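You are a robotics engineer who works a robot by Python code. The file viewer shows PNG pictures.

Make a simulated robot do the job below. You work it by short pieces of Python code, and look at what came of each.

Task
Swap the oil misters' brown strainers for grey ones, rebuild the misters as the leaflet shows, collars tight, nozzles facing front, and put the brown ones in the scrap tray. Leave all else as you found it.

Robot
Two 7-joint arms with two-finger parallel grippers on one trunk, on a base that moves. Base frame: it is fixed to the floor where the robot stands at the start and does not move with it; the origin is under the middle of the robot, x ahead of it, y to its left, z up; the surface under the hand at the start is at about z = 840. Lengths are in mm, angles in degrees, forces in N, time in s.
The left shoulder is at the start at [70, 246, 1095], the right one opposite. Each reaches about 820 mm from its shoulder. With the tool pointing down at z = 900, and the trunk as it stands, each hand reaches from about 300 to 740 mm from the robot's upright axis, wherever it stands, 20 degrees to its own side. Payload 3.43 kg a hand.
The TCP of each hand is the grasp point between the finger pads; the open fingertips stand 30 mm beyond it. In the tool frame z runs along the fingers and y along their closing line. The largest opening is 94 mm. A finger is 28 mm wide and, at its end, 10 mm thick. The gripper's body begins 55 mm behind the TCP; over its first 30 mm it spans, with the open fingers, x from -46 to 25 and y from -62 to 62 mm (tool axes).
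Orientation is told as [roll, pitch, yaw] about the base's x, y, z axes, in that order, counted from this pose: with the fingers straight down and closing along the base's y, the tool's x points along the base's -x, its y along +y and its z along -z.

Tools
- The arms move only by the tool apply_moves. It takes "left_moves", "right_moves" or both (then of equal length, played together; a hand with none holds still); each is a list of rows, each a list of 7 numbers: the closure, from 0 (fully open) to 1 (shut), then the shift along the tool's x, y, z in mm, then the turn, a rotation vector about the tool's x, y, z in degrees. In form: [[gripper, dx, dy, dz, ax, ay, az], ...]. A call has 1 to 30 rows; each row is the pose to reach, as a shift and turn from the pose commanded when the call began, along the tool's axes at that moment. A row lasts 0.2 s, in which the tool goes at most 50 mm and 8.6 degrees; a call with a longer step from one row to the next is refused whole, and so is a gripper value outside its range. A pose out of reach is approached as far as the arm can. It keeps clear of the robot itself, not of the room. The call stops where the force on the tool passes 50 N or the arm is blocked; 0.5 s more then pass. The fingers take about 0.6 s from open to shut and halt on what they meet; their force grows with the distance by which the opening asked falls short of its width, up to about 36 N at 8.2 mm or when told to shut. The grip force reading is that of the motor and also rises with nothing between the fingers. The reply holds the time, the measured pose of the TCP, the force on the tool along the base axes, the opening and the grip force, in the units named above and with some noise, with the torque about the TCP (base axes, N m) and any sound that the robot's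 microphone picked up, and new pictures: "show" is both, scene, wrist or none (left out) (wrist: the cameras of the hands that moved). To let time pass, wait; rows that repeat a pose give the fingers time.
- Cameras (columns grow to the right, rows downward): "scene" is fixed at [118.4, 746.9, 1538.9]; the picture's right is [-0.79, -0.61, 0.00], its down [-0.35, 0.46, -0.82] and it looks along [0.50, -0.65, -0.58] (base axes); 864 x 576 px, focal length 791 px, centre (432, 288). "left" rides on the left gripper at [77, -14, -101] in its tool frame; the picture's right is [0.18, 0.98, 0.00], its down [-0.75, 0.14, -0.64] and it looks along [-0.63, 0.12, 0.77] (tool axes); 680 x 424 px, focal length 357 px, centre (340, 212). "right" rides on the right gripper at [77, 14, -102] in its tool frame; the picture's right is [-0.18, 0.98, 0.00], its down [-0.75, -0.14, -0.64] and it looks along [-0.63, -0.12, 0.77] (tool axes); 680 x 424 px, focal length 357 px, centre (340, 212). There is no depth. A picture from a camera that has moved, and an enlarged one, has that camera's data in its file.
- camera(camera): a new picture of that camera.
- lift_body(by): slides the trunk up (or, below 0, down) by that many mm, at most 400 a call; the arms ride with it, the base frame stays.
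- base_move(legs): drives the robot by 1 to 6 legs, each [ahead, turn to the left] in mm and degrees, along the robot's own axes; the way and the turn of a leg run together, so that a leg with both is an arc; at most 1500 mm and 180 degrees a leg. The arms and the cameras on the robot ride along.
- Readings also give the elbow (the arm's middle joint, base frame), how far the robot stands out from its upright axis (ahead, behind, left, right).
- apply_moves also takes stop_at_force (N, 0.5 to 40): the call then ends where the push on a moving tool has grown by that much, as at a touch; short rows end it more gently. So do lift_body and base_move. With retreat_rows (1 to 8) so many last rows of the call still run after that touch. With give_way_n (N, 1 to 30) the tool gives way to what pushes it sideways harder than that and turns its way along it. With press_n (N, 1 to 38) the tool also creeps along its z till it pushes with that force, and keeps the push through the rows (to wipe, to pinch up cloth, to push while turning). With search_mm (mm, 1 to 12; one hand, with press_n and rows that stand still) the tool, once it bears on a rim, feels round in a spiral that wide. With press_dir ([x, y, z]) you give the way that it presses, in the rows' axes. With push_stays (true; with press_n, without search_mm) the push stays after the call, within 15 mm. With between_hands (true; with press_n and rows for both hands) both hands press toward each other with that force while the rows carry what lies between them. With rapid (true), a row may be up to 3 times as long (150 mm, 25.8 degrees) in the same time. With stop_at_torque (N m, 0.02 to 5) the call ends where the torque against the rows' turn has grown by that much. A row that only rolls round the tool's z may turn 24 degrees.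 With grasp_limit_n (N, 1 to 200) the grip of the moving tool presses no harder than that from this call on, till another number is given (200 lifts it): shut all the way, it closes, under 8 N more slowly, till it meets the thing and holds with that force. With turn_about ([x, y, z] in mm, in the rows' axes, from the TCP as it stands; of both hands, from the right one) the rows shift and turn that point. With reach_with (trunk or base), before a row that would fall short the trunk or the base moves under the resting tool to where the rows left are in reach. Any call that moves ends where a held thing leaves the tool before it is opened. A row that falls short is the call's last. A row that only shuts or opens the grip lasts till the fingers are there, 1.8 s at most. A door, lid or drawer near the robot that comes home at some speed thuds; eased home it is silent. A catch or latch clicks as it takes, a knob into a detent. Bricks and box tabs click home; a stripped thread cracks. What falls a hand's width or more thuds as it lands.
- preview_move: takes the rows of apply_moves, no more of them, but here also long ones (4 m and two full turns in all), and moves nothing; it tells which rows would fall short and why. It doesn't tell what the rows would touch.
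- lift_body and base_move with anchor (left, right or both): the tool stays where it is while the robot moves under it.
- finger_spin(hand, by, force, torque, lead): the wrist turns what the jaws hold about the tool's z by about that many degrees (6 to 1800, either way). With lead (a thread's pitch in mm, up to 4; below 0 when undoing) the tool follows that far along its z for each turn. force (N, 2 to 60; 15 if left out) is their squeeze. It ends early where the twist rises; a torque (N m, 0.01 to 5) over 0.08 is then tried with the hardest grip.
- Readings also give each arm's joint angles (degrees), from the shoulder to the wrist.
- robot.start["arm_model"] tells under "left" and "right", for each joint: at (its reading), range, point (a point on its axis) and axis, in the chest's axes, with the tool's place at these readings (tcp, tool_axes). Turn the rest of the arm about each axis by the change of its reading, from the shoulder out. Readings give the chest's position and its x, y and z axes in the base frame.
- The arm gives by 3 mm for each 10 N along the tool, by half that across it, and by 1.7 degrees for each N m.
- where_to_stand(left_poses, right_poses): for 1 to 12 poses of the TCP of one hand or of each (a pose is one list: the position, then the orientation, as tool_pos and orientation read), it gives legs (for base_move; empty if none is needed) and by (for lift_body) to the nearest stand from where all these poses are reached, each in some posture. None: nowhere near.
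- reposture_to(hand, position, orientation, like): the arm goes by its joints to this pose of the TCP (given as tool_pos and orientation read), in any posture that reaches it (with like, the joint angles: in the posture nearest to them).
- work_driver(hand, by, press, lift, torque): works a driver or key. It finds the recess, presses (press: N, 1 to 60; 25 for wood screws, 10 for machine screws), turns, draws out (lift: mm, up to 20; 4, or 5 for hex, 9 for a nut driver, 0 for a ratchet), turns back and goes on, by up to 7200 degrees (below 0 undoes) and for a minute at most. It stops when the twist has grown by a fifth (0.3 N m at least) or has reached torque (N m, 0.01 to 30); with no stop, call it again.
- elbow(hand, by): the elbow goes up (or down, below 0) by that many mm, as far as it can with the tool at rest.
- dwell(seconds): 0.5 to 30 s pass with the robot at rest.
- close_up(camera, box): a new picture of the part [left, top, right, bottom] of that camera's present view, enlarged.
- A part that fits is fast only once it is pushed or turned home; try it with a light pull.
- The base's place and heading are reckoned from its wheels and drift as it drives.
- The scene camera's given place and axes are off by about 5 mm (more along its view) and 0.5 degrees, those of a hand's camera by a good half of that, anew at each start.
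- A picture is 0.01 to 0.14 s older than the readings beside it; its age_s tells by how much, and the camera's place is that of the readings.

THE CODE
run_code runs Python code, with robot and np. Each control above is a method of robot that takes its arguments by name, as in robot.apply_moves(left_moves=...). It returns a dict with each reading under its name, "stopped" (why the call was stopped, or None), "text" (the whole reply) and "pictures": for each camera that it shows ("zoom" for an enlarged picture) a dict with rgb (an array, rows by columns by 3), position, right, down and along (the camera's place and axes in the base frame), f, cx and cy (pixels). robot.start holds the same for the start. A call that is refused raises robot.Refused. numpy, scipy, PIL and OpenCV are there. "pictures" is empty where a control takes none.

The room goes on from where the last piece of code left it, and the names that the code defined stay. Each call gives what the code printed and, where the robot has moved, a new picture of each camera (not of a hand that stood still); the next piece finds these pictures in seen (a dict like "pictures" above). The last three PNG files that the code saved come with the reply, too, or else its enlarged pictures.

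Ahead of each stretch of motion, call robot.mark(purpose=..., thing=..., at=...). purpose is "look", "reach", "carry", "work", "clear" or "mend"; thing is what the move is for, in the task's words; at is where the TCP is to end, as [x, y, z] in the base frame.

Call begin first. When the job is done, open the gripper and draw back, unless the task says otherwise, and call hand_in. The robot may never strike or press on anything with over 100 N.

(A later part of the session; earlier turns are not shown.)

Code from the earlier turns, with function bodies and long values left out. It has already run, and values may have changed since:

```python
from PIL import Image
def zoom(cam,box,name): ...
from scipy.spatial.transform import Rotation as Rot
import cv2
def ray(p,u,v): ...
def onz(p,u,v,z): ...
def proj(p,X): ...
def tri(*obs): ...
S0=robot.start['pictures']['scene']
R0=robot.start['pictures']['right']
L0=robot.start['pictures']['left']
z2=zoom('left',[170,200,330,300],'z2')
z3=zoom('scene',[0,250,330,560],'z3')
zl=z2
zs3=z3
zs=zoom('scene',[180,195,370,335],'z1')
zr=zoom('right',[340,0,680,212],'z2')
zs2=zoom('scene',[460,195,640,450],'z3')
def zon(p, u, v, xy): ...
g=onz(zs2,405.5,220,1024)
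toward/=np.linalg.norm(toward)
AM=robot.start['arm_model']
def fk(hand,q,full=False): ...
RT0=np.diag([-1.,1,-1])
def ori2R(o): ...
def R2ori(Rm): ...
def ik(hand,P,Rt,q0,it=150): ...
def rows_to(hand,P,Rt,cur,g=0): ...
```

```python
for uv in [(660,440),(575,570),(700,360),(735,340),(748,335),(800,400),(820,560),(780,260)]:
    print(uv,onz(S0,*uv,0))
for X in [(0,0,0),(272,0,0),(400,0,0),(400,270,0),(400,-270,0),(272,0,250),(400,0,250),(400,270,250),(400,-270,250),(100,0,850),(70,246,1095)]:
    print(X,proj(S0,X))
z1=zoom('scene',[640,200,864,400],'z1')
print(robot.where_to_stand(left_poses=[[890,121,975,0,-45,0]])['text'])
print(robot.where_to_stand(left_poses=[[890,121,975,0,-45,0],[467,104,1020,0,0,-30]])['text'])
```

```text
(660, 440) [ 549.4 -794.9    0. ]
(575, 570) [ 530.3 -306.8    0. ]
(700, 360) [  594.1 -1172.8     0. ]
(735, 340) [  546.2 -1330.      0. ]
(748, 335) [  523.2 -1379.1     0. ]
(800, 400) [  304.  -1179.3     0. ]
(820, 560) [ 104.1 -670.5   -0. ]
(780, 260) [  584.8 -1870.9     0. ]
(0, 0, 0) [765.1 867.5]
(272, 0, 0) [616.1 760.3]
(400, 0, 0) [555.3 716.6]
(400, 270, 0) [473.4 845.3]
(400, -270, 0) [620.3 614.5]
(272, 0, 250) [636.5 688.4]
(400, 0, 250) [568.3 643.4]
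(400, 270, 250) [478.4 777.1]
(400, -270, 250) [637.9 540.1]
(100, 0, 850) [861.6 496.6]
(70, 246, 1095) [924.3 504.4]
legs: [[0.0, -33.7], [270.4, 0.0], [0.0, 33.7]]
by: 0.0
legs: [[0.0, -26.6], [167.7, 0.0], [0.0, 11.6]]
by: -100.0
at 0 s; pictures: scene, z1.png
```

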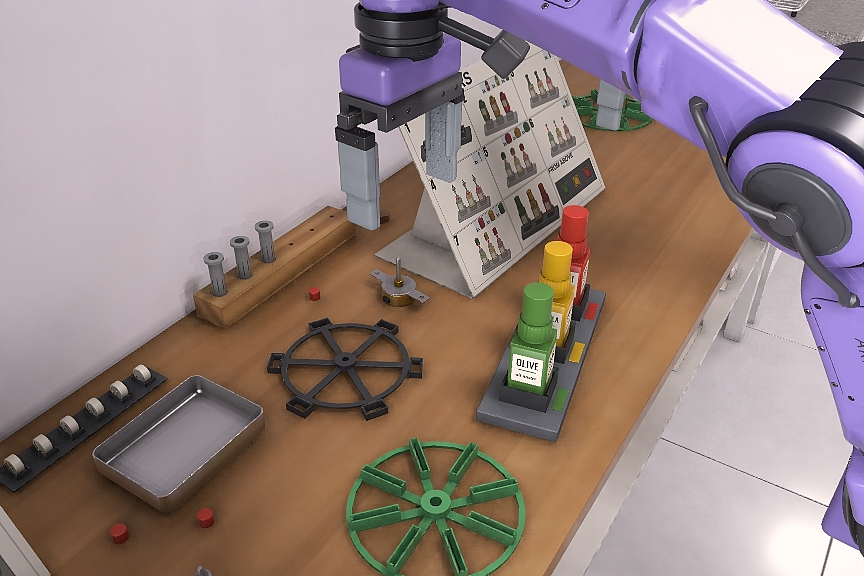

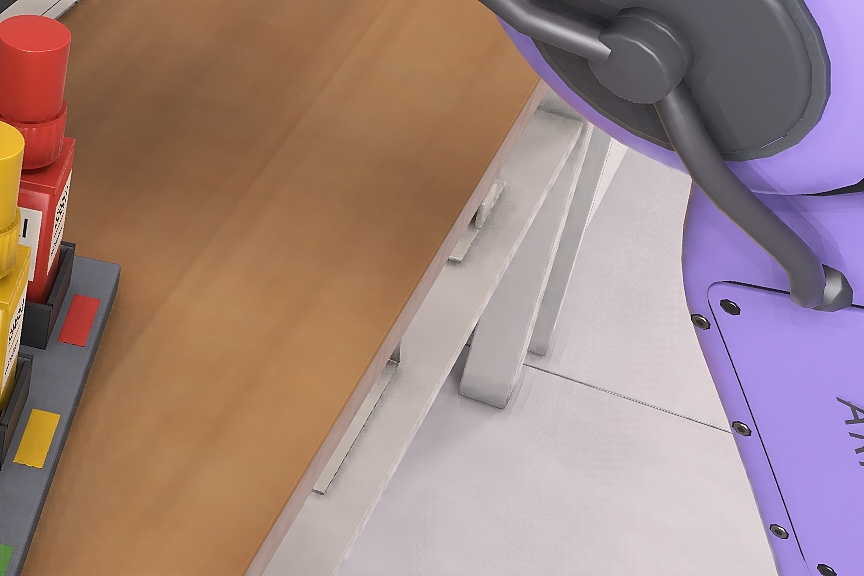

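```python
za=zoom('scene',[470,345,614,441],'z1')
zb=zoom('scene',[470,265,614,361],'z2')
zc=zoom('right',[350,0,510,100],'z3')
def onplane(p,u,v,p0,n):
    o,d=ray(p,u,v);n=np.array(n,float);return o+d*((np.array(p0)-o)@n)/(d@n)
n=np.array([np.cos(np.radians(5.5)),np.sin(np.radians(5.5)),0])
for off in (0,40):
    print([onplane(S0,u,v,np.array([317.2,296.3,853])+off*n,n) for u,v in [(552,575),(560,575),(575,570),(660,440),(650,420),(735,340)]])
```

```text
[array([317.2, 296.2, 852.9]), array([319.7, 270.7, 821.8]), array([324.6, 219.3, 768.4]), array([ 355.5, -101.3,  692.3]), array([346. ,  -2.4, 815.8]), array([ 410.3, -670.3,  488.9])]
[array([368.6, 179.7, 675.5]), array([371.7, 147.5, 636.3]), array([377.9,  82.9, 569.2]), array([ 416.8, -320.6,  473.4]), array([ 404.8, -196.1,  628.8]), array([  485.7, -1036.7,   217.3])]
at 0 s; pictures: z1.png, z2.png, z3.png
```

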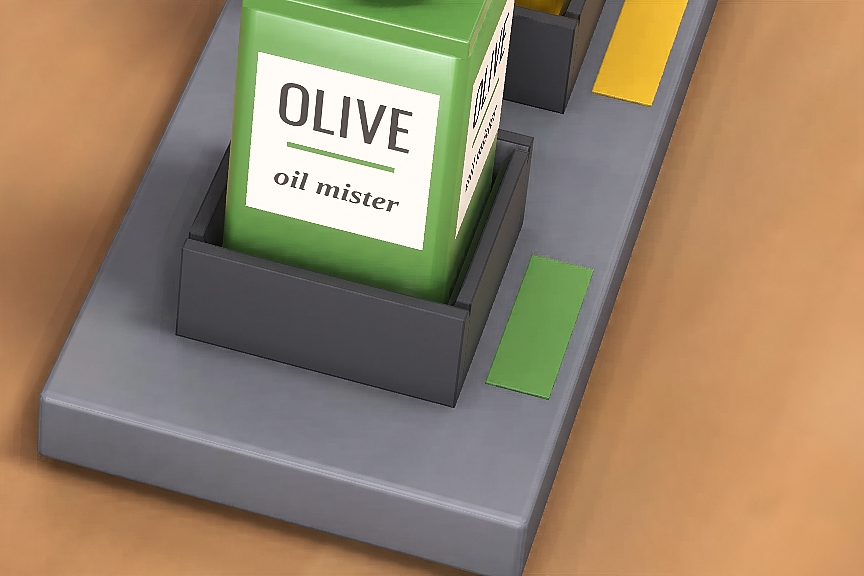

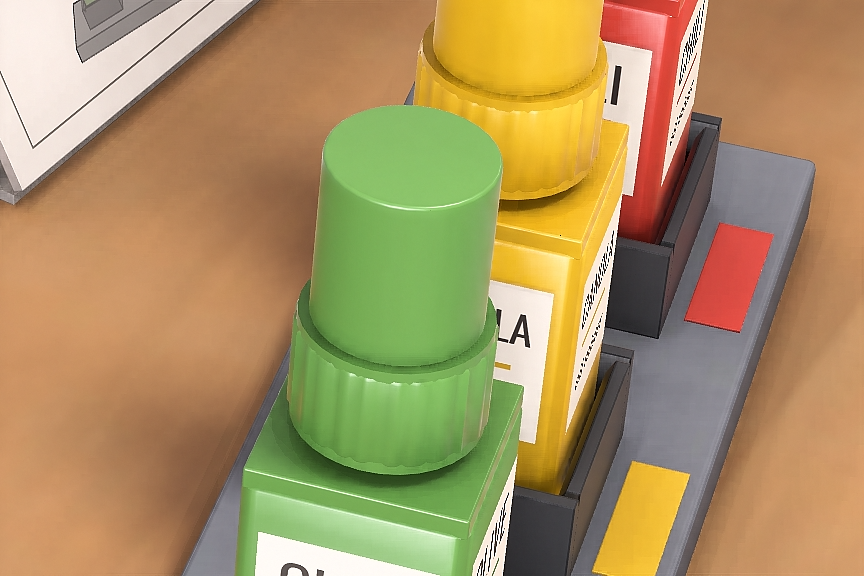

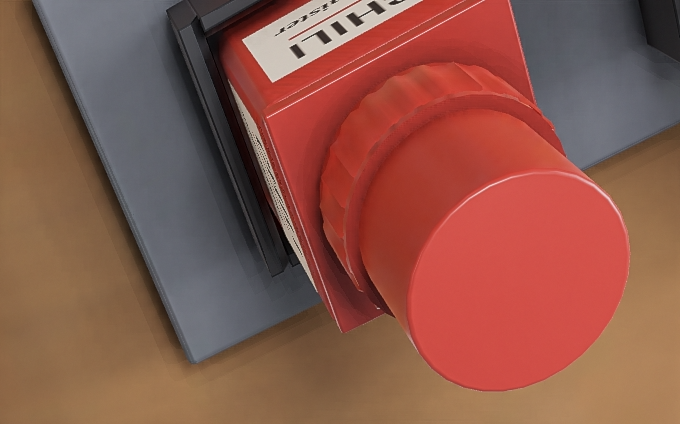

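```python
np.set_printoptions(precision=2,suppress=True)
LOG=[]
def brief(r,hands=('left','right')):
    print('t',r.get('time_s'),'stopped:',r.get('stopped'))
    for h in hands:
        if h+'_tool_pos' in r: print(h,r[h+'_tool_pos'],r[h+'_orientation'],'F',r[h+'_force'],'T',r[h+'_ft_torque'],'gap',r[h+'_finger_gap'],r[h+'_finger_force'],'q',r[h+'_joint angles'])
    for l in r['text'].split('\n'):
        if not l.startswith(('left_','right_','time_s','trunk travel','robot x','stands out','chest')): print('  |',l)
robot.mark(purpose='reach',thing='oil misters and grey strainers',at=[626,-163,1152])
r=robot.base_move(legs=[[110,0]])
print(r['text'])
```

```text
time_s: 1.9
left_tool_pos: [622.7, 285.8, 1225.3]
left_orientation: [0.1, 0.0, 0.2]
left_force: [-0.3, -0.1, -0.3]
left_ft_torque: [0.02, -0.02, 0.02]
left_finger_gap: 94.1
left_finger_force: 0.1
left_joint angles: [161.4, 16.9, 16.3, 68.9, 19.5, -119.0, 48.8]
left_elbow: [292.4, 323.7, 1350.0]
right_tool_pos: [625.8, -163.2, 1152.3]
right_orientation: [0.0, -0.1, 0.1]
right_force: [0.8, 0.4, 0.3]
right_ft_torque: [0.0, -0.03, 0.0]
right_finger_gap: 93.7
right_finger_force: 0.0
right_joint angles: [160.8, 2.9, 16.6, 80.2, 22.1, -98.8, 46.2]
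right_elbow: [302.3, -253.5, 1357.7]
trunk travel left (down, up): [-675.0, 165.0]
robot x, y, heading: [110.4, -1.5, 0.2]
stands out: [575.0, 272.0, 388.0, 313.0]
chest position: [110.5, 0.5, 1094.5]
chest axes: [[1.0, 0.0022, 0.0008], [-0.0022, 1.0, 0.0], [-0.0008, 0.0, 1.0]]
at 2 s; pictures: scene, right, left
```

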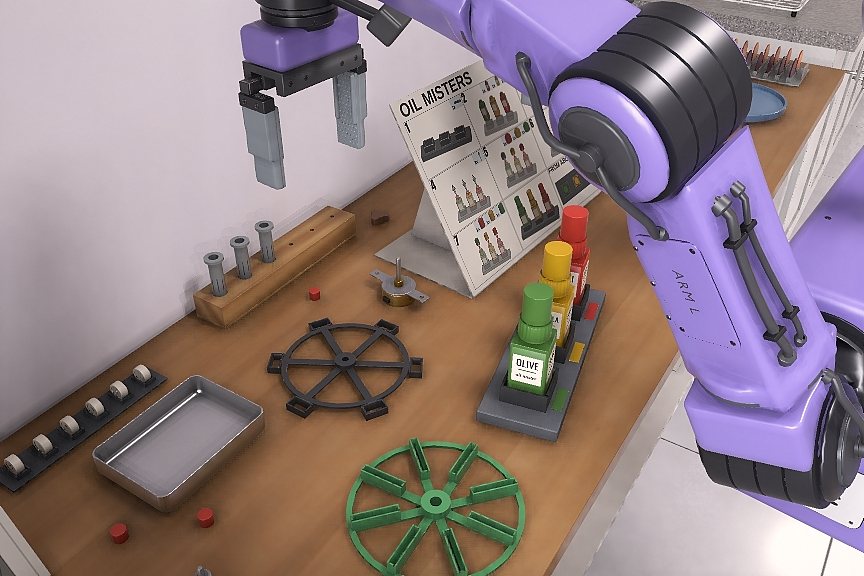

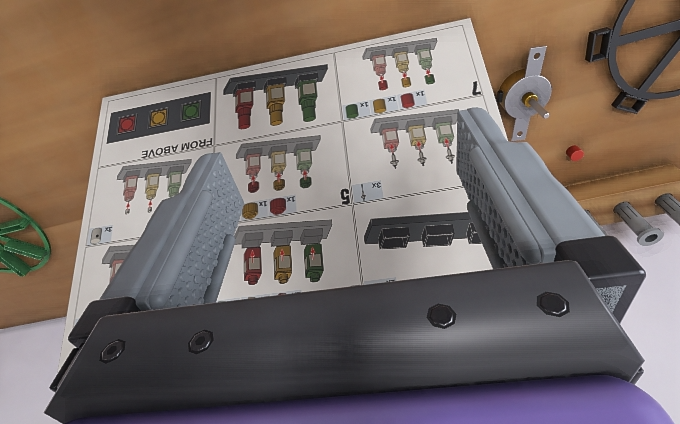

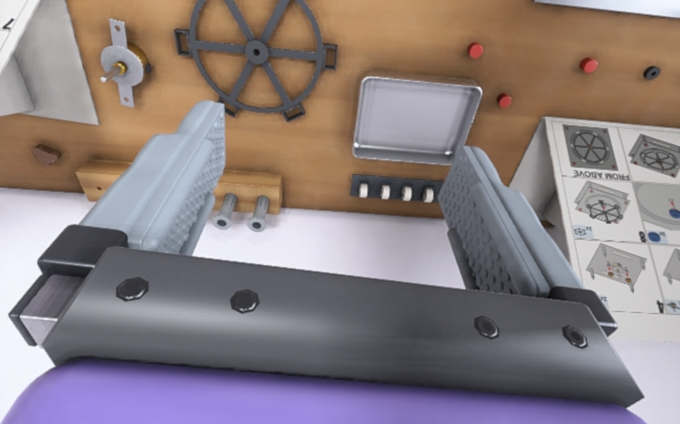

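```python
S1,R1,L1=seen['scene'],seen['right'],seen['left']
r_1=r
za=zoom('right',[85,140,215,250],'z1'); Image.open('z1.png').rotate(180).resize((1020,636),Image.LANCZOS).save('z1.png')
zb=zoom('left',[190,60,500,250],'z2')
zc=zoom('scene',[690,0,864,140],'z3')
rs=[robot.camera(camera='right') for i in range(8)]
print(rs[0].keys())
print(np.array([x['pictures']['right']['position'] for x in rs]))
print(rs[0]['text'])
```

```text
dict_keys(['stopped', 'text', 'taken', 'pictures'])
[[ 547.3 -149.2 1254.8]
 [ 547.3 -149.2 1254.8]
 [ 547.3 -149.2 1254.8]
 [ 547.3 -149.2 1254.8]
 [ 547.3 -149.2 1254.8]
 [ 547.3 -149.2 1254.8]
 [ 547.3 -149.2 1254.8]
 [ 547.3 -149.2 1254.8]]
taken
at 2 s; pictures: z1.png, z2.png, z3.png
```

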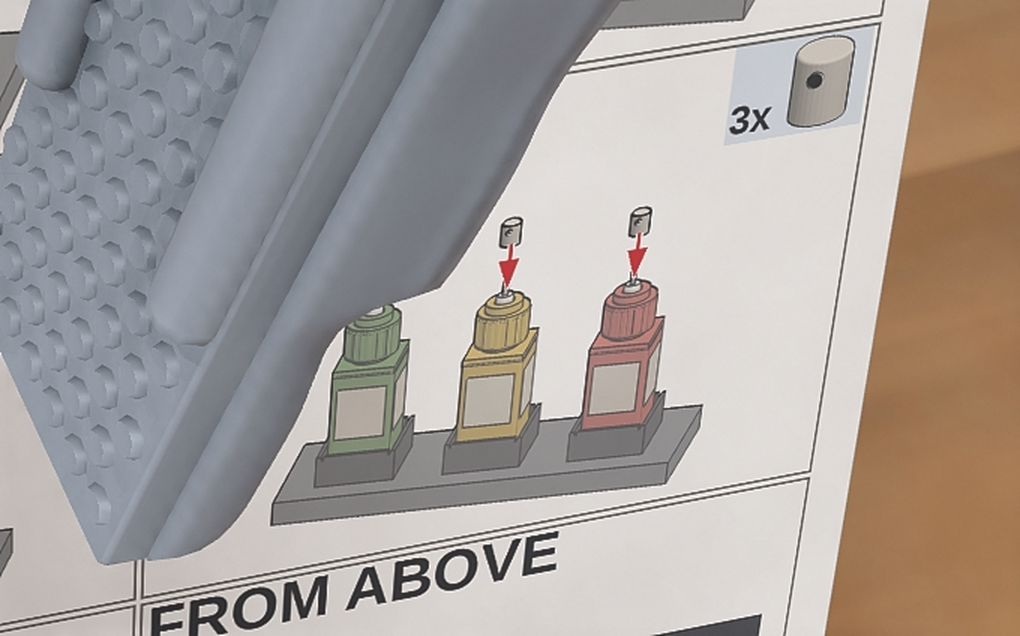

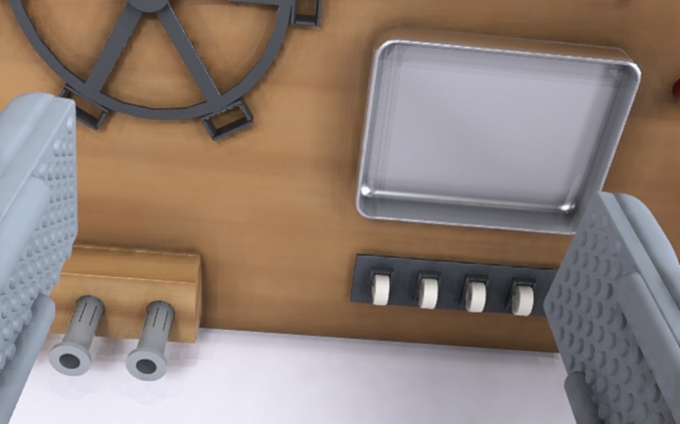

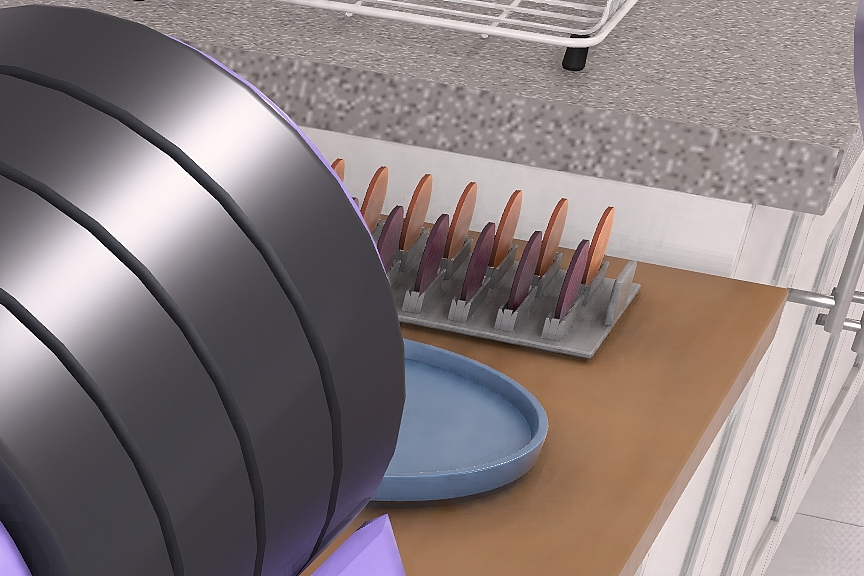

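```python
from scipy.spatial.transform import Slerp
from scipy.ndimage import gaussian_filter1d
ST={}   # last readings
GR={'left':0.0,'right':0.0}
def upd(r):
    for k,v in r.items():
        if k not in('pictures','text'): ST[k]=v
upd(r_1)
def pose(h): return np.array(ST[h+'_tool_pos'],float),ori2R(ST[h+'_orientation'])
def gap2g(gap): return float(np.clip(1-gap/94.0,0,1))
def Rz(yaw,tilt=0): return ori2R([0,-tilt,yaw])
def plan(h,wps,vmax=42,wmax=7.5,blend=15,n=None,start=None,minrows=2):
    """wps: (pos,R,g). Returns absolute samples along a rounded polyline with eased ends."""
    p0,R0_=start if start is not None else pose(h)
    P=[p0]+[np.array(w[0],float) for w in wps];Rs=[R0_]+[w[1] for w in wps];G=[GR[h]]+[w[2] for w in wps]
    seg=[max(np.linalg.norm(P[i+1]-P[i])/vmax,np.degrees(Rot.from_matrix(Rs[i].T@Rs[i+1]).magnitude())/wmax,1e-3) for i in range(len(wps))]
    s=np.r_[0,np.cumsum(seg)];N=600;ss=np.linspace(0,s[-1],N)
    PP=np.stack([np.interp(ss,s,np.array(P)[:,k]) for k in range(3)],1);GG=np.interp(ss,s,G)
    sl=Slerp(s,Rot.from_matrix(np.array(Rs)))
    if len(wps)>1 and blend>0:
        sig=blend/vmax/(s[-1]/N)/1.5;pad=min(N-1,int(4*sig)+1)
        E=np.vstack([2*PP[0]-PP[pad:0:-1],PP,2*PP[-1]-PP[-2:-pad-2:-1]])
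        PP=gaussian_filter1d(E,sig,axis=0)[pad:pad+N]
    n=n or max(minrows,int(np.ceil(s[-1]+1.2)))
    w=np.ones(n)
    if n>=3: w[0]=0.55;w[-1]=0.3
    if n>=5: w[-2]=0.8
    t=np.cumsum(w)/w.sum()*s[-1];t[-1]=s[-1]
    out=[]
    for ti in t:
        out.append((np.array([np.interp(ti,ss,PP[:,k]) for k in range(3)]),sl(min(ti,s[-1])).as_matrix(),float(np.interp(ti,ss,GG))))
    out[-1]=(P[-1],Rs[-1],G[-1])
    return out
def torows(h,smp,start=None):
    p0,R0_=start if start is not None else pose(h)
    return [[float(g)]+[float(x) for x in R0_.T@(p-p0)]+[float(x) for x in np.degrees(Rot.from_matrix(R0_.T@Rm).as_rotvec())] for p,Rm,g in smp]
def go(left=None,right=None,show='none',check=True,quiet=False,pk={},**kw):
    W={h:w for h,w in(('left',left),('right',right)) if w is not None}
    pl={h:plan(h,w,**pk) for h,w in W.items()};n=max(len(v) for v in pl.values())
    pl={h:plan(h,w,**{**pk,'n':n}) for h,w in W.items()}
    a={h+'_moves':torows(h,v) for h,v in pl.items()}
    if check:
        t=robot.preview_move(**a)['text']
        if 'every row is in reach' not in t or 'short' in t: print('PREVIEW',t);raise Exception('not in reach')
    r=robot.apply_moves(**a,show=show,**kw);upd(r)
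    for h in W: GR[h]=W[h][-1][2]
    if not quiet: brief(r,list(W))
    return r
def rel(h,rows,show='none',quiet=False,**kw):
    r=robot.apply_moves(**{h+'_moves':[[float(x) for x in row] for row in rows]},show=show,**kw);upd(r);GR[h]=rows[-1][0]
    if not quiet: brief(r,[h])
    return r
def cam(c):
    return robot.camera(camera=c)['pictures'][c]
YAW=17.0
robot.mark(purpose='reach',thing='red mister cap',at=[523,-81,1085])
r=go(right=[([523,-81,1085],Rz(YAW),gap2g(60))])
```

```text
t 3.5 stopped: None
right [523.4, -81.2, 1085.6] [0.1, 0.0, 16.9] F [-0.3, 0.3, -0.7] T [-0.02, 0.0, -0.01] gap 59.9 0.1 q [168.0, 8.9, 33.8, 107.0, 8.1, -80.9, 44.2]
  | right joints allow a turn about the tool's z of: [130.0, -310.0]
at 3 s; pictures: scene, right
```

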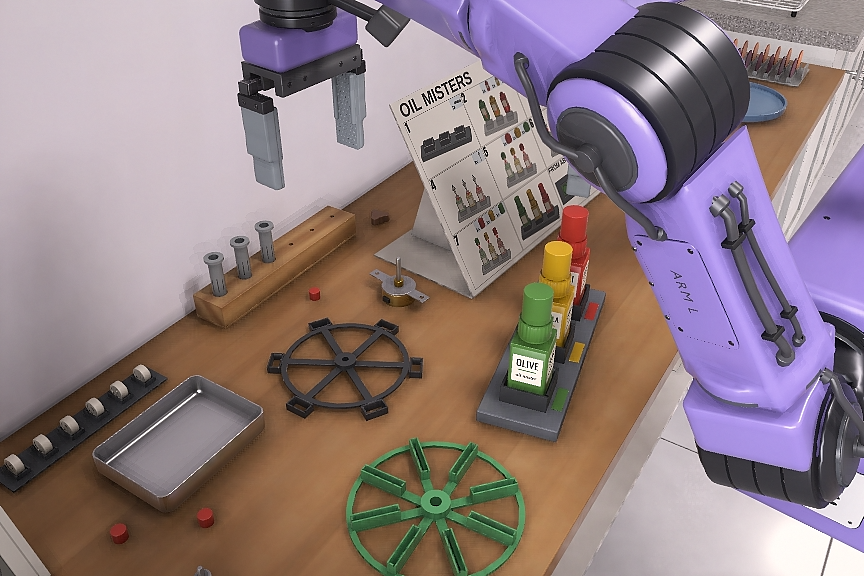

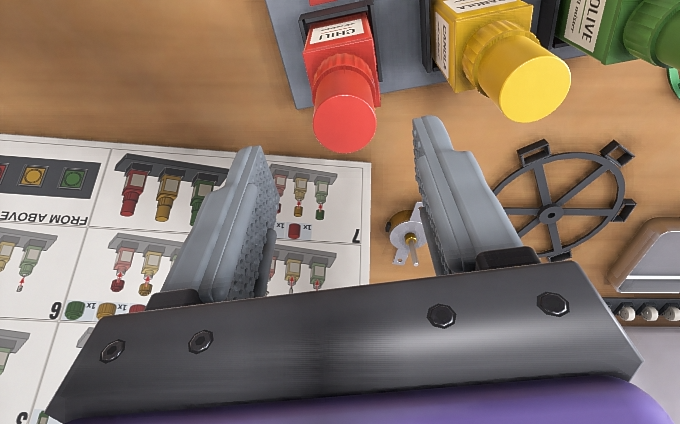

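```python
from scipy.ndimage import map_coordinates, gaussian_filter
from scipy.optimize import least_squares
R2=seen['right']
def tool2w(h,X,ps=None):
    p,Rm=ps or pose(h); return p+np.array(X,float)@Rm.T
def draw(p,curves=[],pts=[],name='o',scale=1.5,rot=False):
    im=cv2.resize(np.ascontiguousarray(p['rgb']),None,fx=scale,fy=scale,interpolation=cv2.INTER_CUBIC)
    for c in curves:
        uv=proj(p,c)*scale-0.5
        cv2.polylines(im,[np.round(uv*16).astype(np.int32)],False,(0,255,255),1,cv2.LINE_AA,4)
    for X in pts:
        u,v=proj(p,X)*scale-0.5; cv2.drawMarker(im,(int(round(u)),int(round(v))),(255,0,255),cv2.MARKER_CROSS,10,1)
    if rot: im=im[::-1,::-1]
    Image.fromarray(im).save(name+'.png')
def circ(c,r,n=72,a0=0,a1=360):
    a=np.radians(np.linspace(a0,a1,n));return np.array(c,float)+np.stack([r*np.cos(a),r*np.sin(a),0*a],1)
def fingers(h,gap=None):
    gap=gap or ST[h+'_finger_gap'];cs=[]
    for s in(-1,1):
        y=s*gap/2
        cs.append(tool2w(h,[[14,y,-20],[14,y,30],[-14,y,30],[-14,y,-20]]))
        cs.append(tool2w(h,[[14,y,30],[14,y+s*10,30],[14,y+s*10,10]]))
    return cs
z2a=zoom('right',[220,70,480,232],'z1'); ps2=pose('right')
draw(z2a,fingers('right')+[circ([523.4,-81.2,1022],16.6)],name='z1')
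print(tri((R0,472,66),(R2,344.5,123)),tri((R0,472,66),(R2,344.5,123),(zs2,489.5,42)))
print(tri((R2,535,88.5),(zs2,450.5,122)))
```

```text
(array([ 530.8 ,  -77.9 , 1007.07]), [0.5, 0.5]) (array([ 524.11,  -80.75, 1021.56]), [2.0, 1.8, 1.0])
(array([ 496.41,    8.11, 1021.56]), [0.5, 0.5])
at 3 s; pictures: z1.png
```

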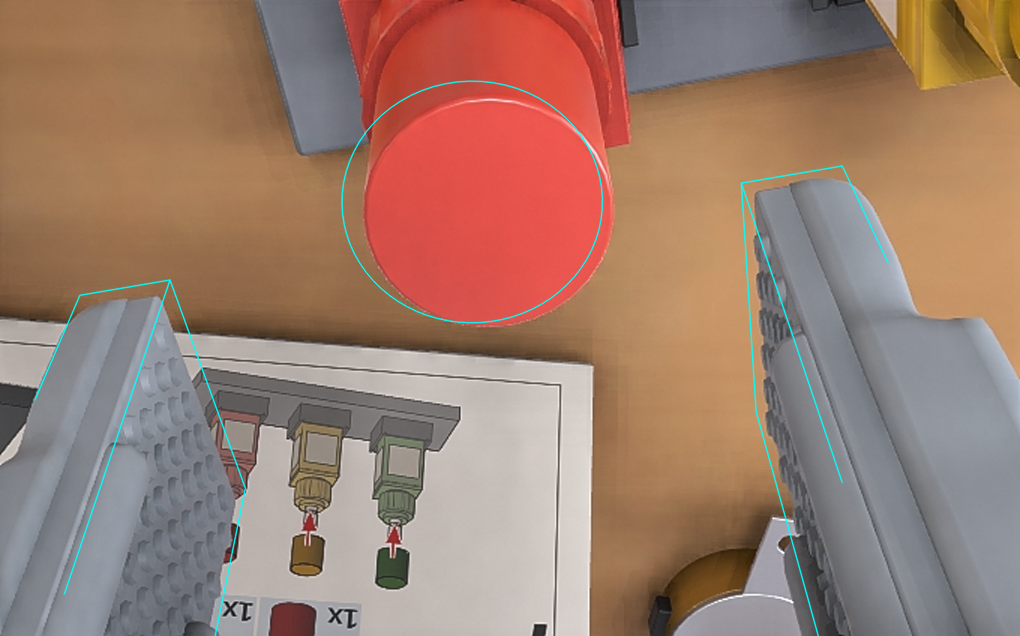

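```python
def edgepts(p,curve,w=6,sig=1.0,pol=None):
    """search along the normals of a projected curve for the strongest colour edge"""
    im=gaussian_filter(p['rgb'].astype(float),(sig,sig,0))
    uv=proj(p,curve);t=np.gradient(uv,axis=0);t/=np.linalg.norm(t,axis=1)[:,None];nn=np.stack([t[:,1],-t[:,0]],1)
    s=np.arange(-w,w+.01,0.25);out=[];idx=[]
    H,W=im.shape[:2]
    for i,(a,b) in enumerate(zip(uv,nn)):
        q=a+s[:,None]*b-0.5
        if q.min()<1 or q[:,0].max()>W-2 or q[:,1].max()>H-2: continue
        v=np.stack([map_coordinates(im[...,c],[q[:,1],q[:,0]],order=1) for c in range(3)],1)
        g=gaussian_filter1d(np.linalg.norm(np.gradient(v,axis=0),axis=1),1.5);k=int(np.argmax(g))
        if 0<k<len(s)-1 and g[k]>0.4: out.append(a+s[k]*b);idx.append(i)
    return np.array(out)
def fitcirc(obs,fix={},x0=None):
    """obs: list of (pic, Nx2 pixels) on a horizontal circle -> cx,cy,z,r"""
    names=['x','y','z','r'];free=[i for i,n in enumerate(names) if n not in fix]
    x=np.array(x0,float)
    for n,v in fix.items(): x[names.index(n)]=v
    def res(a):
        y=x.copy();y[free]=a;o=[]
        for p,uv in obs:
            Q=np.array([onz(p,u,v,y[2]) for u,v in uv]);o.append(np.linalg.norm(Q[:,:2]-y[:2],axis=1)-y[3])
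        return np.concatenate(o)
    s=least_squares(res,x[free],loss='soft_l1',f_scale=0.15);x[free]=s.x
    return x,float(np.median(np.abs(s.fun)))
c=onz(R2,344.5,123,1021.5);print(c)
e2=edgepts(z2a,circ(c,15.8),w=7)
print(fitcirc([(z2a,e2)],{'z':1021.5},[*c,16]))
c0=onz(zc if False else zr,264,132,1021.5)
e0=edgepts(zr,circ(c0,15.8),w=5);print(fitcirc([(zr,e0)],{'z':1021.5},[*c0,16]))
cs=onz(zs2,489.5,42,1021.5);es=edgepts(zs2,circ(cs,15.8),w=4);print(fitcirc([(zs2,es)],{'z':1021.5},[*cs,16]))
x,_=fitcirc([(z2a,e2)],{'z':1021.5},[*c,16])
robot.mark(purpose='reach',thing='red mister cap',at=[x[0],x[1],1030])
r=go(right=[([x[0],x[1],1030],Rz(YAW),gap2g(50))])
```

```text
[ 523.29  -79.11 1021.5 ]
(array([ 524.69,  -78.94, 1021.5 ,   15.94]), 0.0985752079575315)
(array([ 526.67,  -81.86, 1021.5 ,   16.22]), 0.0762472866363666)
(array([ 525.38,  -85.46, 1021.5 ,   16.97]), 0.2983321579040705)
t 4.8 stopped: None
right [525.5, -77.4, 1030.8] [0.0, 0.3, 17.0] F [-0.2, 0.7, 0.6] T [-0.02, -0.01, -0.01] gap 49.6 0.1 q [160.1, 11.8, 36.9, 111.2, -3.9, -72.3, 48.3]
  | right joints allow a turn about the tool's z of: [140.0, -310.0]
at 5 s; pictures: scene, right
```

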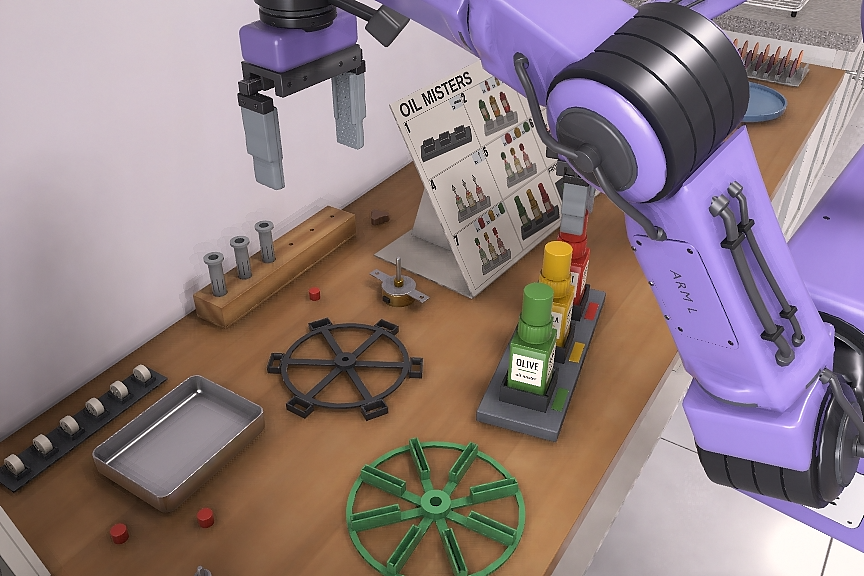

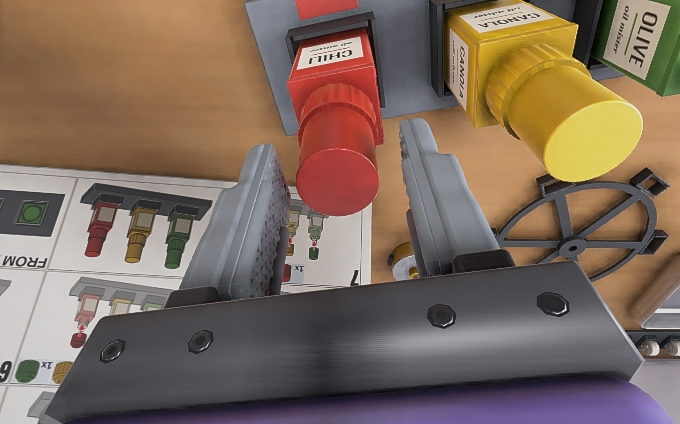

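```python
R3=seen['right']
def camR(p): return np.stack([p['right'],p['down'],p['along']],1)
def fkw(h,r):
    P,Rt=fk(h,r[h+'_joint angles']);C=np.array(r['chest axes']).T
    return np.array(r['chest position'])+C@P,C@Rt
for nm,h,rr,p in [('0','right',robot.start,R0),('1','right',r_1,R1),('3','right',r,R3),('0','left',robot.start,L0),('1','left',r_1,L1)]:
    P=np.array(rr[h+'_tool_pos']);Rm=ori2R(rr[h+'_orientation']);Pf,Rf=fkw(h,rr)
    print(nm,h,'read',P,'fk',Pf,R2ori(Rf),'cam in tool',Rm.T@(p['position']-P),Rf.T@(p['position']-Pf),Rot.from_matrix(Rm.T@camR(p)).as_euler('xyz',degrees=True))
print(R2['position'],R3['position'],ps2[1].T@(R2['position']-ps2[0]),Rot.from_matrix(ps2[1].T@camR(R2)).as_euler('xyz',degrees=True))
z3a=zoom('right',[240,70,440,230],'z1')
c=onz(R3,338,182,1021.5)
e3=edgepts(z3a,circ(c,15.9),w=8)
print(fitcirc([(z3a,e3)],{'z':1021.5},[*c,16]))
x,_=fitcirc([(z3a,e3),(z2a,e2)],{},[*c,16]);print(x,_)
draw(z3a,fingers('right')+[circ(x[:3],x[3])],name='z1')
```

```text
0 right read [ 516.3 -163.5 1151.8] fk [ 515.51 -164.11 1152.24] [-0.07  0.05  0.04] cam in tool [  79.4   12.9 -103.2] [  78.69   13.43 -102.71] [-40.01  -0.01 100.6 ]
1 right read [ 625.8 -163.2 1152.3] fk [ 626.12 -162.87 1152.6 ] [-0.07 -0.    0.17] cam in tool [  78.3    14.14 -102.64] [  78.78   13.77 -102.22] [-39.87   0.03 100.59]
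3 right read [ 525.5  -77.4 1030.8] fk [ 525.38  -77.73 1030.88] [ 0.06  0.11 16.96] cam in tool [ 78.45  14.31 -99.99] [  77.91   14.64 -100.16] [-40.1    0.09 100.72]
0 left read [ 514.1  284.3 1225.9] fk [ 513.27  285.15 1225.81] [0.08 0.01 0.03] cam in tool [  77.3   -13.99 -101.39] [  76.3   -14.96 -101.6 ] [-39.87  -0.09  79.44]
1 left read [ 622.7  285.8 1225.3] fk [ 622.77  286.05 1226.17] [-0.02 -0.03  0.15] cam in tool [  76.85  -13.15 -103.22] [  76.86  -13.68 -102.36] [-39.99  -0.    79.42]
[ 443.2  -90.6 1187.5] [ 446.8  -86.5 1131.2] [  79.47   14.5  -101.87] [-39.99  -0.03 100.49]
(array([ 524.4 ,  -78.82, 1021.5 ,   15.68]), 0.07125533096799508)
[ 525.78  -78.73 1019.37   16.09] 0.11038791415712268
at 5 s; pictures: z1.png
```

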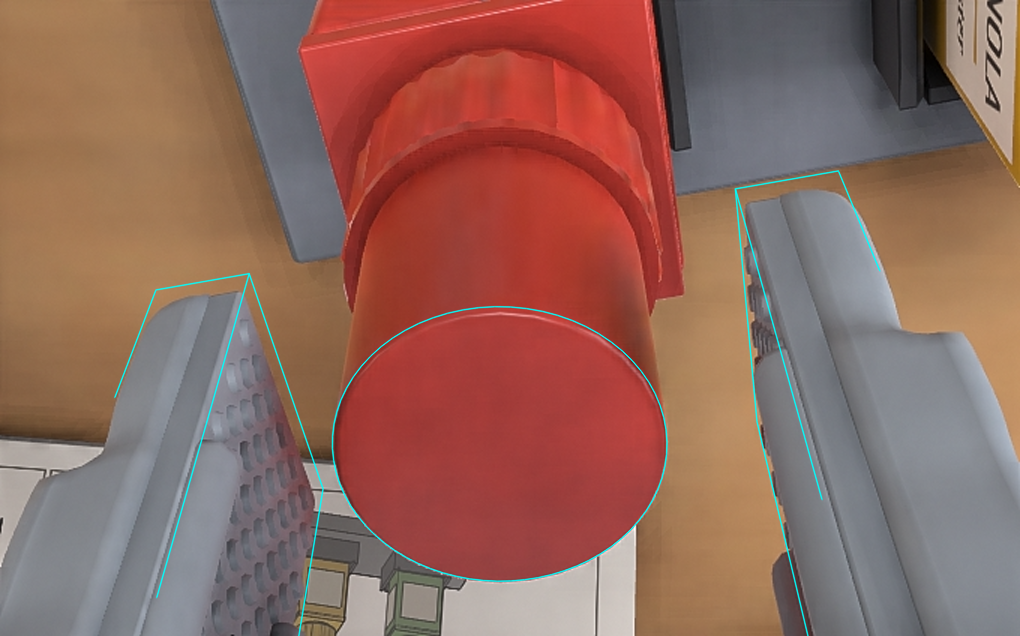

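```python
MT={'right':np.array([78.7,13.8,-102.4]),'left':np.array([76.8,-14.0,-102.1])}
MR={'right':Rot.from_euler('xyz',[-39.97,0,100.58],degrees=True).as_matrix(),'left':Rot.from_euler('xyz',[-39.93,0,79.42],degrees=True).as_matrix()}
def orth(M):
    U,_,V=np.linalg.svd(M);return U@V
def pic2tool(h,p):
    Rm=orth(camR(p))@MR[h].T; return np.array(p['position'])-Rm@MT[h],Rm
def pose(h): return pic2tool(h,cam(h))
def sp(h):
    p,Rm=pose(h);print(h,'pose',p,R2ori(Rm));return p,Rm
sp('right')
robot.mark(purpose='work',thing='red mister cap',at=[525,-79,1039])
r=rel('right',[[1,0,0,0,0,0,0]],grasp_limit_n=20)
sp('right'); Pg=cam('right')
r=rel('right',[[1,0,0,-3,0,0,0],[1,0,0,-6.5,0,0,0],[1,0,0,-10,0,0,0]],stop_at_force=25)
sp('right')
z=zoom('scene',[520,170,640,330],'z1')
```

```text
right pose [ 525.82  -76.85 1028.57] [ 0.06  0.16 16.86]
t 6.1 stopped: None
right [525.5, -77.3, 1031.2] [-0.1, 0.2, 17.0] F [0.2, 0.0, 2.0] T [0.0, -0.02, -0.01] gap 32.5 17.3 q [160.1, 11.8, 36.9, 111.2, -3.9, -72.4, 48.3]
  | right joints allow a turn about the tool's z of: [140.0, -310.0]
right pose [ 525.91  -76.81 1028.94] [ 0.01  0.12 16.87]
t 7.2 stopped: None
right [525.8, -77.7, 1041.4] [0.0, 0.2, 17.0] F [0.3, -0.3, -0.2] T [0.01, -0.01, 0.01] gap 32.5 17.7 q [160.9, 12.0, 37.2, 110.3, -2.5, -74.3, 48.6]
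  | right joints allow a turn about the tool's z of: [140.0, -310.0]
right pose [ 525.49  -75.71 1039.94] [ 0.04  0.11 16.98]
at 7 s; pictures: scene, right, z1.png
```

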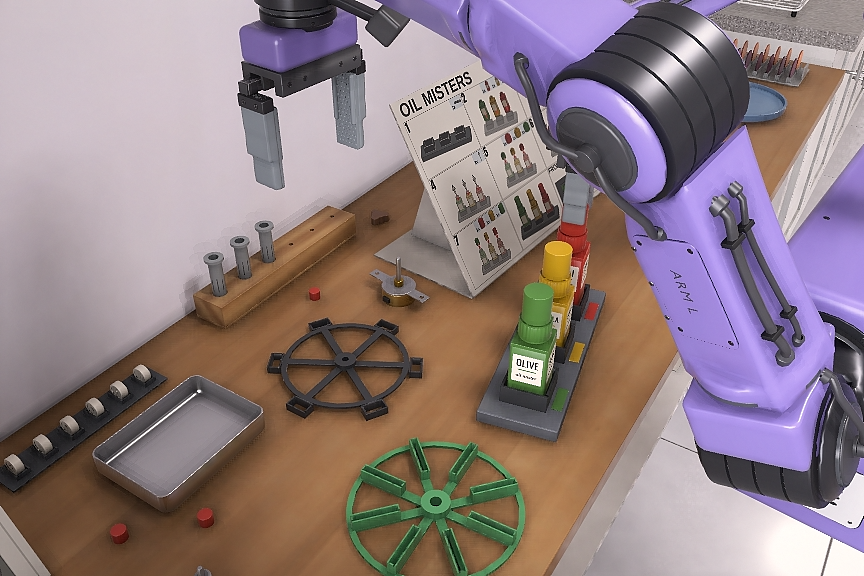

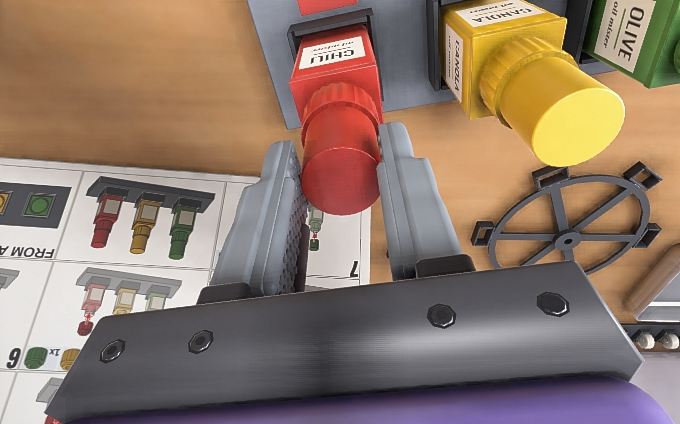

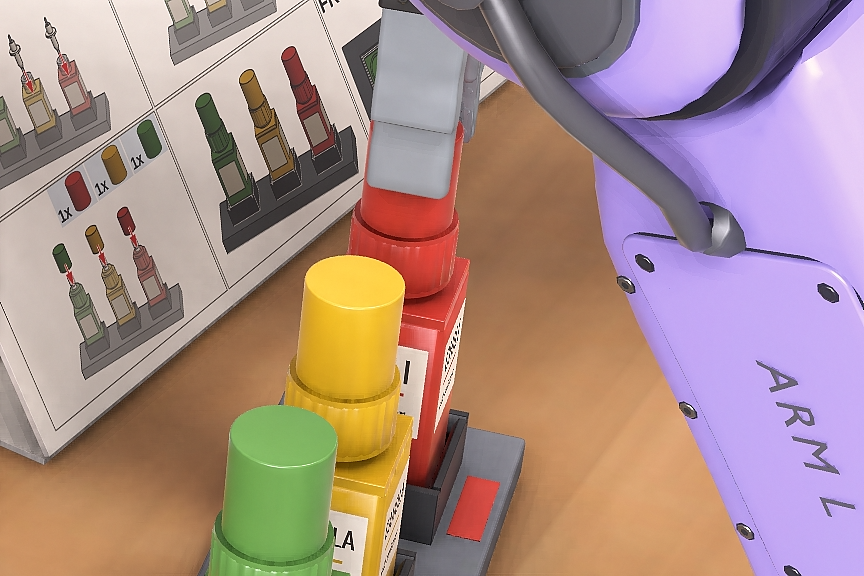

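```python
def pose(h):
    P=np.array(ST[h+'_tool_pos'],float);Rm=ori2R(ST[h+'_orientation']);Pf,Rf=fkw(h,ST)
    return (P+Pf)/2,orth(Rm+orth(Rf))
B={'red':np.array([525.3,-78.7]),'yellow':np.array([497.3,13.0]),'green':np.array([469.3,104.7])}
def holdpose(b,yaw,tilt,back,z):
    d=np.array([np.cos(np.radians(yaw)),np.sin(np.radians(yaw))])
    return np.r_[B[b]-back*d,z],Rz(yaw,tilt)
def pv(h,wps,**k):
    sm=plan(h,wps,**k)
    if len(sm)>30: sm=plan(h,wps,n=30)
    return robot.preview_move(**{h+'_moves':torows(h,sm)})['text']
for b in('red','yellow'):
  for yaw,tilt,z in((17,65,930),(13,55,935),(-25,78,978),(-10,78,978)):
    P,Rm=holdpose(b,yaw,tilt,20,z);P2,_=holdpose(b,yaw,tilt,70,z+20)
    print(b,yaw,tilt,pv('left',[([450,200,1130],Rz(-20,30),0),(P2+[0,0,60],Rm,0),(P2,Rm,0),(P,Rm,0)]),'\n')
```

```text
red 17 65 left hand would fall short: row 7, 8, 9, 10, 11, 12, 13, 14, 15, 16, 17 (row 7: joint 4 at its end (1 is at the shoulder); short by 20.0 mm and 3.0 degrees; another posture of the arm reaches the last pose; with reach_with the robot looks for a place from which the rows are in reach) 

red 13 55 left hand would fall short: row 7, 8, 9, 14, 15 (row 7: joint 4 at its end (1 is at the shoulder); short by 10.0 mm and 1.0 degrees; another posture of the arm reaches the last pose; with reach_with the robot looks for a place from which the rows are in reach) 

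red -25 78 left hand would fall short: row 7, 8, 9, 10, 11, 12, 13, 14, 15, 16 (row 7: joint 4 at its end (1 is at the shoulder); short by 25.0 mm and 5.0 degrees; another posture of the arm reaches the last pose; with reach_with the robot looks for a place from which the rows are in reach) 

red -10 78 left hand would fall short: row 7, 8, 9, 10, 11, 12, 13, 14, 15, 16 (row 7: joint 4 at its end (1 is at the shoulder); short by 29.0 mm and 5.0 degrees; another posture of the arm reaches the last pose; with reach_with the robot looks for a place from which the rows are in reach) 

yellow 17 65 left hand would fall short: row 7, 8, 9, 10, 11, 12, 13, 14, 15, 16 (row 7: joint 4 at its end (1 is at the shoulder); short by 30.0 mm and 7.0 degrees; another posture of the arm reaches the last pose; with reach_with the robot looks for a place from which the rows are in reach) 

yellow 13 55 left hand would fall short: row 7, 8, 9, 10, 11, 12, 13, 14, 15 (row 7: joint 4 at its end (1 is at the shoulder); short by 30.0 mm and 6.0 degrees; another posture of the arm reaches the last pose; with reach_with the robot looks for a place from which the rows are in reach) 

yellow -25 78 left hand would fall short: row 7, 8, 9, 10, 11, 12, 13, 14, 15, 16 (row 7: joint 4 at its end (1 is at the shoulder); short by 19.0 mm and 6.0 degrees; the last pose is in reach with the trunk moved by 100.0 mm; with reach_with the robot looks for a place from which the rows are in reach) 

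yellow -10 78 left hand would fall short: row 7, 8, 9, 10, 11, 12, 13, 14, 15, 16 (row 7: joint 4 at its end (1 is at the shoulder); short by 22.0 mm and 6.0 degrees; the last pose is in reach with the trunk moved by 50.0 mm; with reach_with the robot looks for a place from which the rows are in reach)
at 7 s; pictures: scene
```

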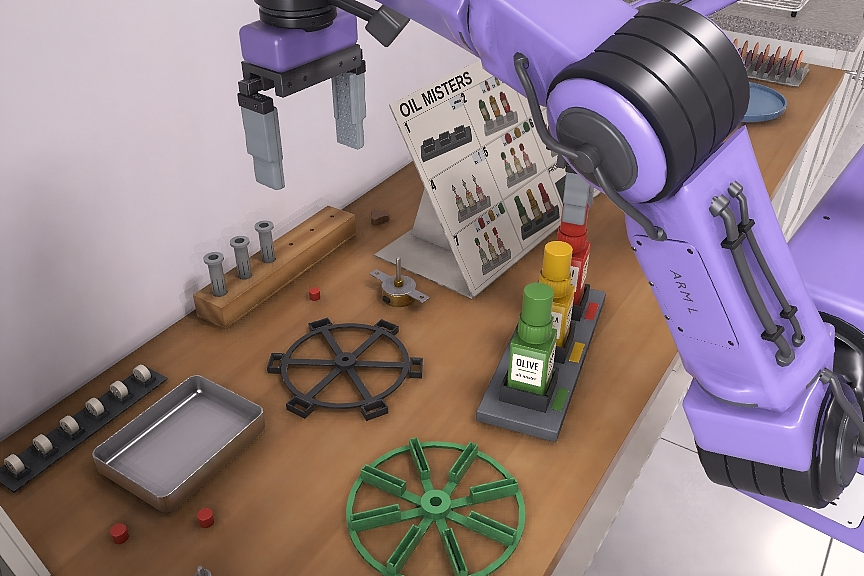

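```python
def to_chest(P,Rm,bs):
    C=Rot.from_euler('z',bs[2],degrees=True).as_matrix()
    return C.T@(np.array(P)-np.array([bs[0],bs[1],1094.6+bs[3]])),C.T@Rm
rng=np.random.default_rng(0)
def sols(h,P,Rm,bs,n=14):
    Pc,Rc=to_chest(P,Rm,bs);lim=np.array(AM[h]['range']);out=[]
    for i in range(n):
        q0=np.array([rng.uniform(0,160),rng.uniform(0,100),rng.uniform(-40,90),rng.uniform(50,130),rng.uniform(-90,90),rng.uniform(-130,-20),rng.uniform(-90,120)])
        q,e,a=ik(h,Pc,Rc,q0,60)
        if e<0.5 and a<0.3: out.append(q)
    return out
def wdist(h,P,Rm,bs):
    Pc,Rc=to_chest(P,Rm,bs);W=Pc-190*Rc[:,2];sh=np.array(AM[h]['point'][1]);return np.linalg.norm(W-sh),W
def tiltpose(c,yaw,tilt,d=22):
    Rm=Rz(yaw,tilt);return np.array(c,float)-d*Rm[:,2],Rm
need={}
for b in B:
    need['R hold '+b]=('right',*holdpose(b,17,65,15,930))
    need['R pump '+b]=('right',*holdpose(b,17,65,15,1120))
    need['L top '+b]=('left',np.r_[B[b],1000],Rz(-20))
    need['L topup '+b]=('left',np.r_[B[b],1130],Rz(-20))
for b,y in(('red',-15),('yellow',-15),('green',-75)): need['L ins '+b]=('left',*tiltpose(np.r_[B[b],985],y,40))
need['L s3']=('left',*tiltpose([908,122,957],-5,40));need['L s3up']=('left',*tiltpose([908,122,1005],-5,40));need['L s1']=('left',*tiltpose([903,218,957],0,40))
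need['L tray']=('left',np.array([730,400,920]),Rz(0,20));need['L park']=('left',np.array([590,300,890]),Rz(-20))
for bs in[(110,0,0,0),(22,16,-20,0),(30,-30,-20,0),(10,-30,-28,0),(50,-20,-15,0)]:
    print(bs)
    print('; '.join('%s %d (%d,%d)'%(k,wdist(*v,bs)[0],*wdist(*v,bs)[1][:2]) for k,v in need.items()))
q=np.array(AM['left']['at']);
for e in(2,30,60,130,144):
    q[3]=e;pts=fk('left',q,True)[2];print(e,np.linalg.norm(pts[5]-pts[1]))
```

```text
(110, 0, 0, 0)
R hold red 218 (236,-133); R pump red 227 (236,-133); L top red 483 (415,-78); L topup red 525 (415,-78); R hold yellow 261 (208,-41); R pump yellow 268 (208,-41); L top yellow 405 (387,13); L topup yellow 453 (387,13); R hold green 327 (180,49); R pump green 333 (180,49); L top green 336 (359,104); L topup green 393 (359,104); L ins red 363 (283,-43); L ins yellow 276 (255,48); L ins green 259 (324,236); L s3 603 (662,133); L s3up 607 (662,133); L s1 588 (656,218); L tray 509 (555,400); L park 413 (480,300)
(22, 16, -20, 0)
R hold red 368 (355,-29); R pump red 374 (355,-29); L top red 474 (505,83); L topup red 516 (505,83); R hold yellow 381 (298,47); R pump yellow 386 (298,47); L top yellow 399 (447,159); L topup yellow 448 (447,159); R hold green 416 (240,123); R pump green 420 (240,123); L top green 334 (389,236); L topup green 391 (389,236); L ins red 351 (369,71); L ins yellow 266 (311,147); L ins green 267 (311,347); L s3 607 (664,367); L s3up 611 (664,367); L s1 595 (630,444); L tray 523 (472,580); L park 425 (436,461)
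(30, -30, -20, 0)
R hold red 377 (332,10); R pump red 382 (332,10); L top red 440 (482,123); L topup red 485 (482,123); R hold yellow 400 (274,87); R pump yellow 405 (274,87); L top yellow 370 (424,200); L topup yellow 422 (424,200); R hold green 444 (217,164); R pump green 448 (217,164); L top green 313 (366,276); L topup green 373 (366,276); L ins red 311 (346,111); L ins yellow 232 (288,188); L ins green 266 (288,388); L s3 594 (641,407); L s3up 598 (641,407); L s1 588 (607,485); L tray 533 (449,621); L park 428 (413,501)
(10, -30, -28, 0)
R hold red 425 (345,66); R pump red 430 (345,66); L top red 421 (477,198); L topup red 468 (477,198); R hold yellow 441 (277,134); R pump yellow 446 (277,134); L top yellow 353 (410,266); L topup yellow 408 (410,266); R hold green 477 (209,202); R pump green 481 (209,202); L top green 301 (342,334); L topup green 364 (342,334); L ins red 290 (345,168); L ins yellow 214 (277,236); L ins green 265 (249,434); L s3 585 (596,502); L s3up 589 (596,502); L s1 583 (551,574); L tray 537 (376,687); L park 428 (357,563)
(50, -20, -15, 0)
R hold red 336 (315,-32); R pump red 342 (315,-32); L top red 452 (474,66); L topup red 496 (474,66); R hold yellow 363 (264,48); R pump yellow 368 (264,48); L top yellow 379 (423,147); L topup yellow 430 (423,147); R hold green 411 (213,129); R pump green 416 (213,129); L top green 318 (372,228); L topup green 377 (372,228); L ins red 327 (338,66); L ins yellow 244 (287,147); L ins green 260 (304,346); L s3 595 (657,335); L s3up 599 (657,335); L s1 586 (630,415); L tray 523 (485,564); L park 421 (438,448)
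2 625.0322213847362
30 618.2943315457644
60 570.5925128667911
130 320.1317714054727
144 252.92313606527293
at 7 s; pictures: none, as the robot has not moved
```

```python
def hyp(P,Rm,bs):
    Pc,Rc=to_chest(P,Rm,bs);C=np.array(ST['chest axes']).T
    return np.array(ST['chest position'])+C@Pc,orth(C@Rc)
def pvh(bs,left=None,right=None):
    a={}
    for h,w in(('left',left),('right',right)):
        if w: a[h+'_moves']=torows(h,[(*hyp(P,Rm,bs),0.3) for P,Rm in w])
    try: return robot.preview_move(**a)['text']
    except robot.Refused as e: return 'REF '+str(e)
bs=(22,16,-20,0)
Lwait=(np.array([600,250,1120]),Rz(-20))
for b in B:
    yaw={'red':-5,'yellow':5,'green':-95}[b]
    Rr=[holdpose(b,17,30,90,1080),holdpose(b,17,65,80,960),holdpose(b,17,65,15,930),holdpose(b,17,65,15,930),holdpose(b,17,65,15,930),holdpose(b,17,65,15,930),holdpose(b,17,65,15,1120)]
    Ll=[Lwait,Lwait,Lwait,(np.r_[B[b],1100],Rz(-20)),(np.r_[B[b],995],Rz(-20)),(np.r_[B[b],1100],Rz(-20)),Lwait]
    print(b,pvh(bs,Ll,Rr))
    Rw=(np.array([440,-250,1050]),Rz(17,65))
    Ll=[Lwait,(np.array([730,400,930]),Rz(0,20)),tiltpose([850,122,1005],-5,40),tiltpose([908,122,957],-5,40),tiltpose([908,122,1005],-5,40),tiltpose([650,122,1100],(yaw-5)/2,40),tiltpose(np.r_[B[b],1100],yaw,40),tiltpose(np.r_[B[b],990],yaw,40)]
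    print(b,pvh(bs,Ll,[Rw]*len(Ll)))
```

```text
red every row is in reach
red every row is in reach
yellow every row is in reach
yellow every row is in reach
green every row is in reach
green every row is in reach
at 7 s; pictures: scene
```

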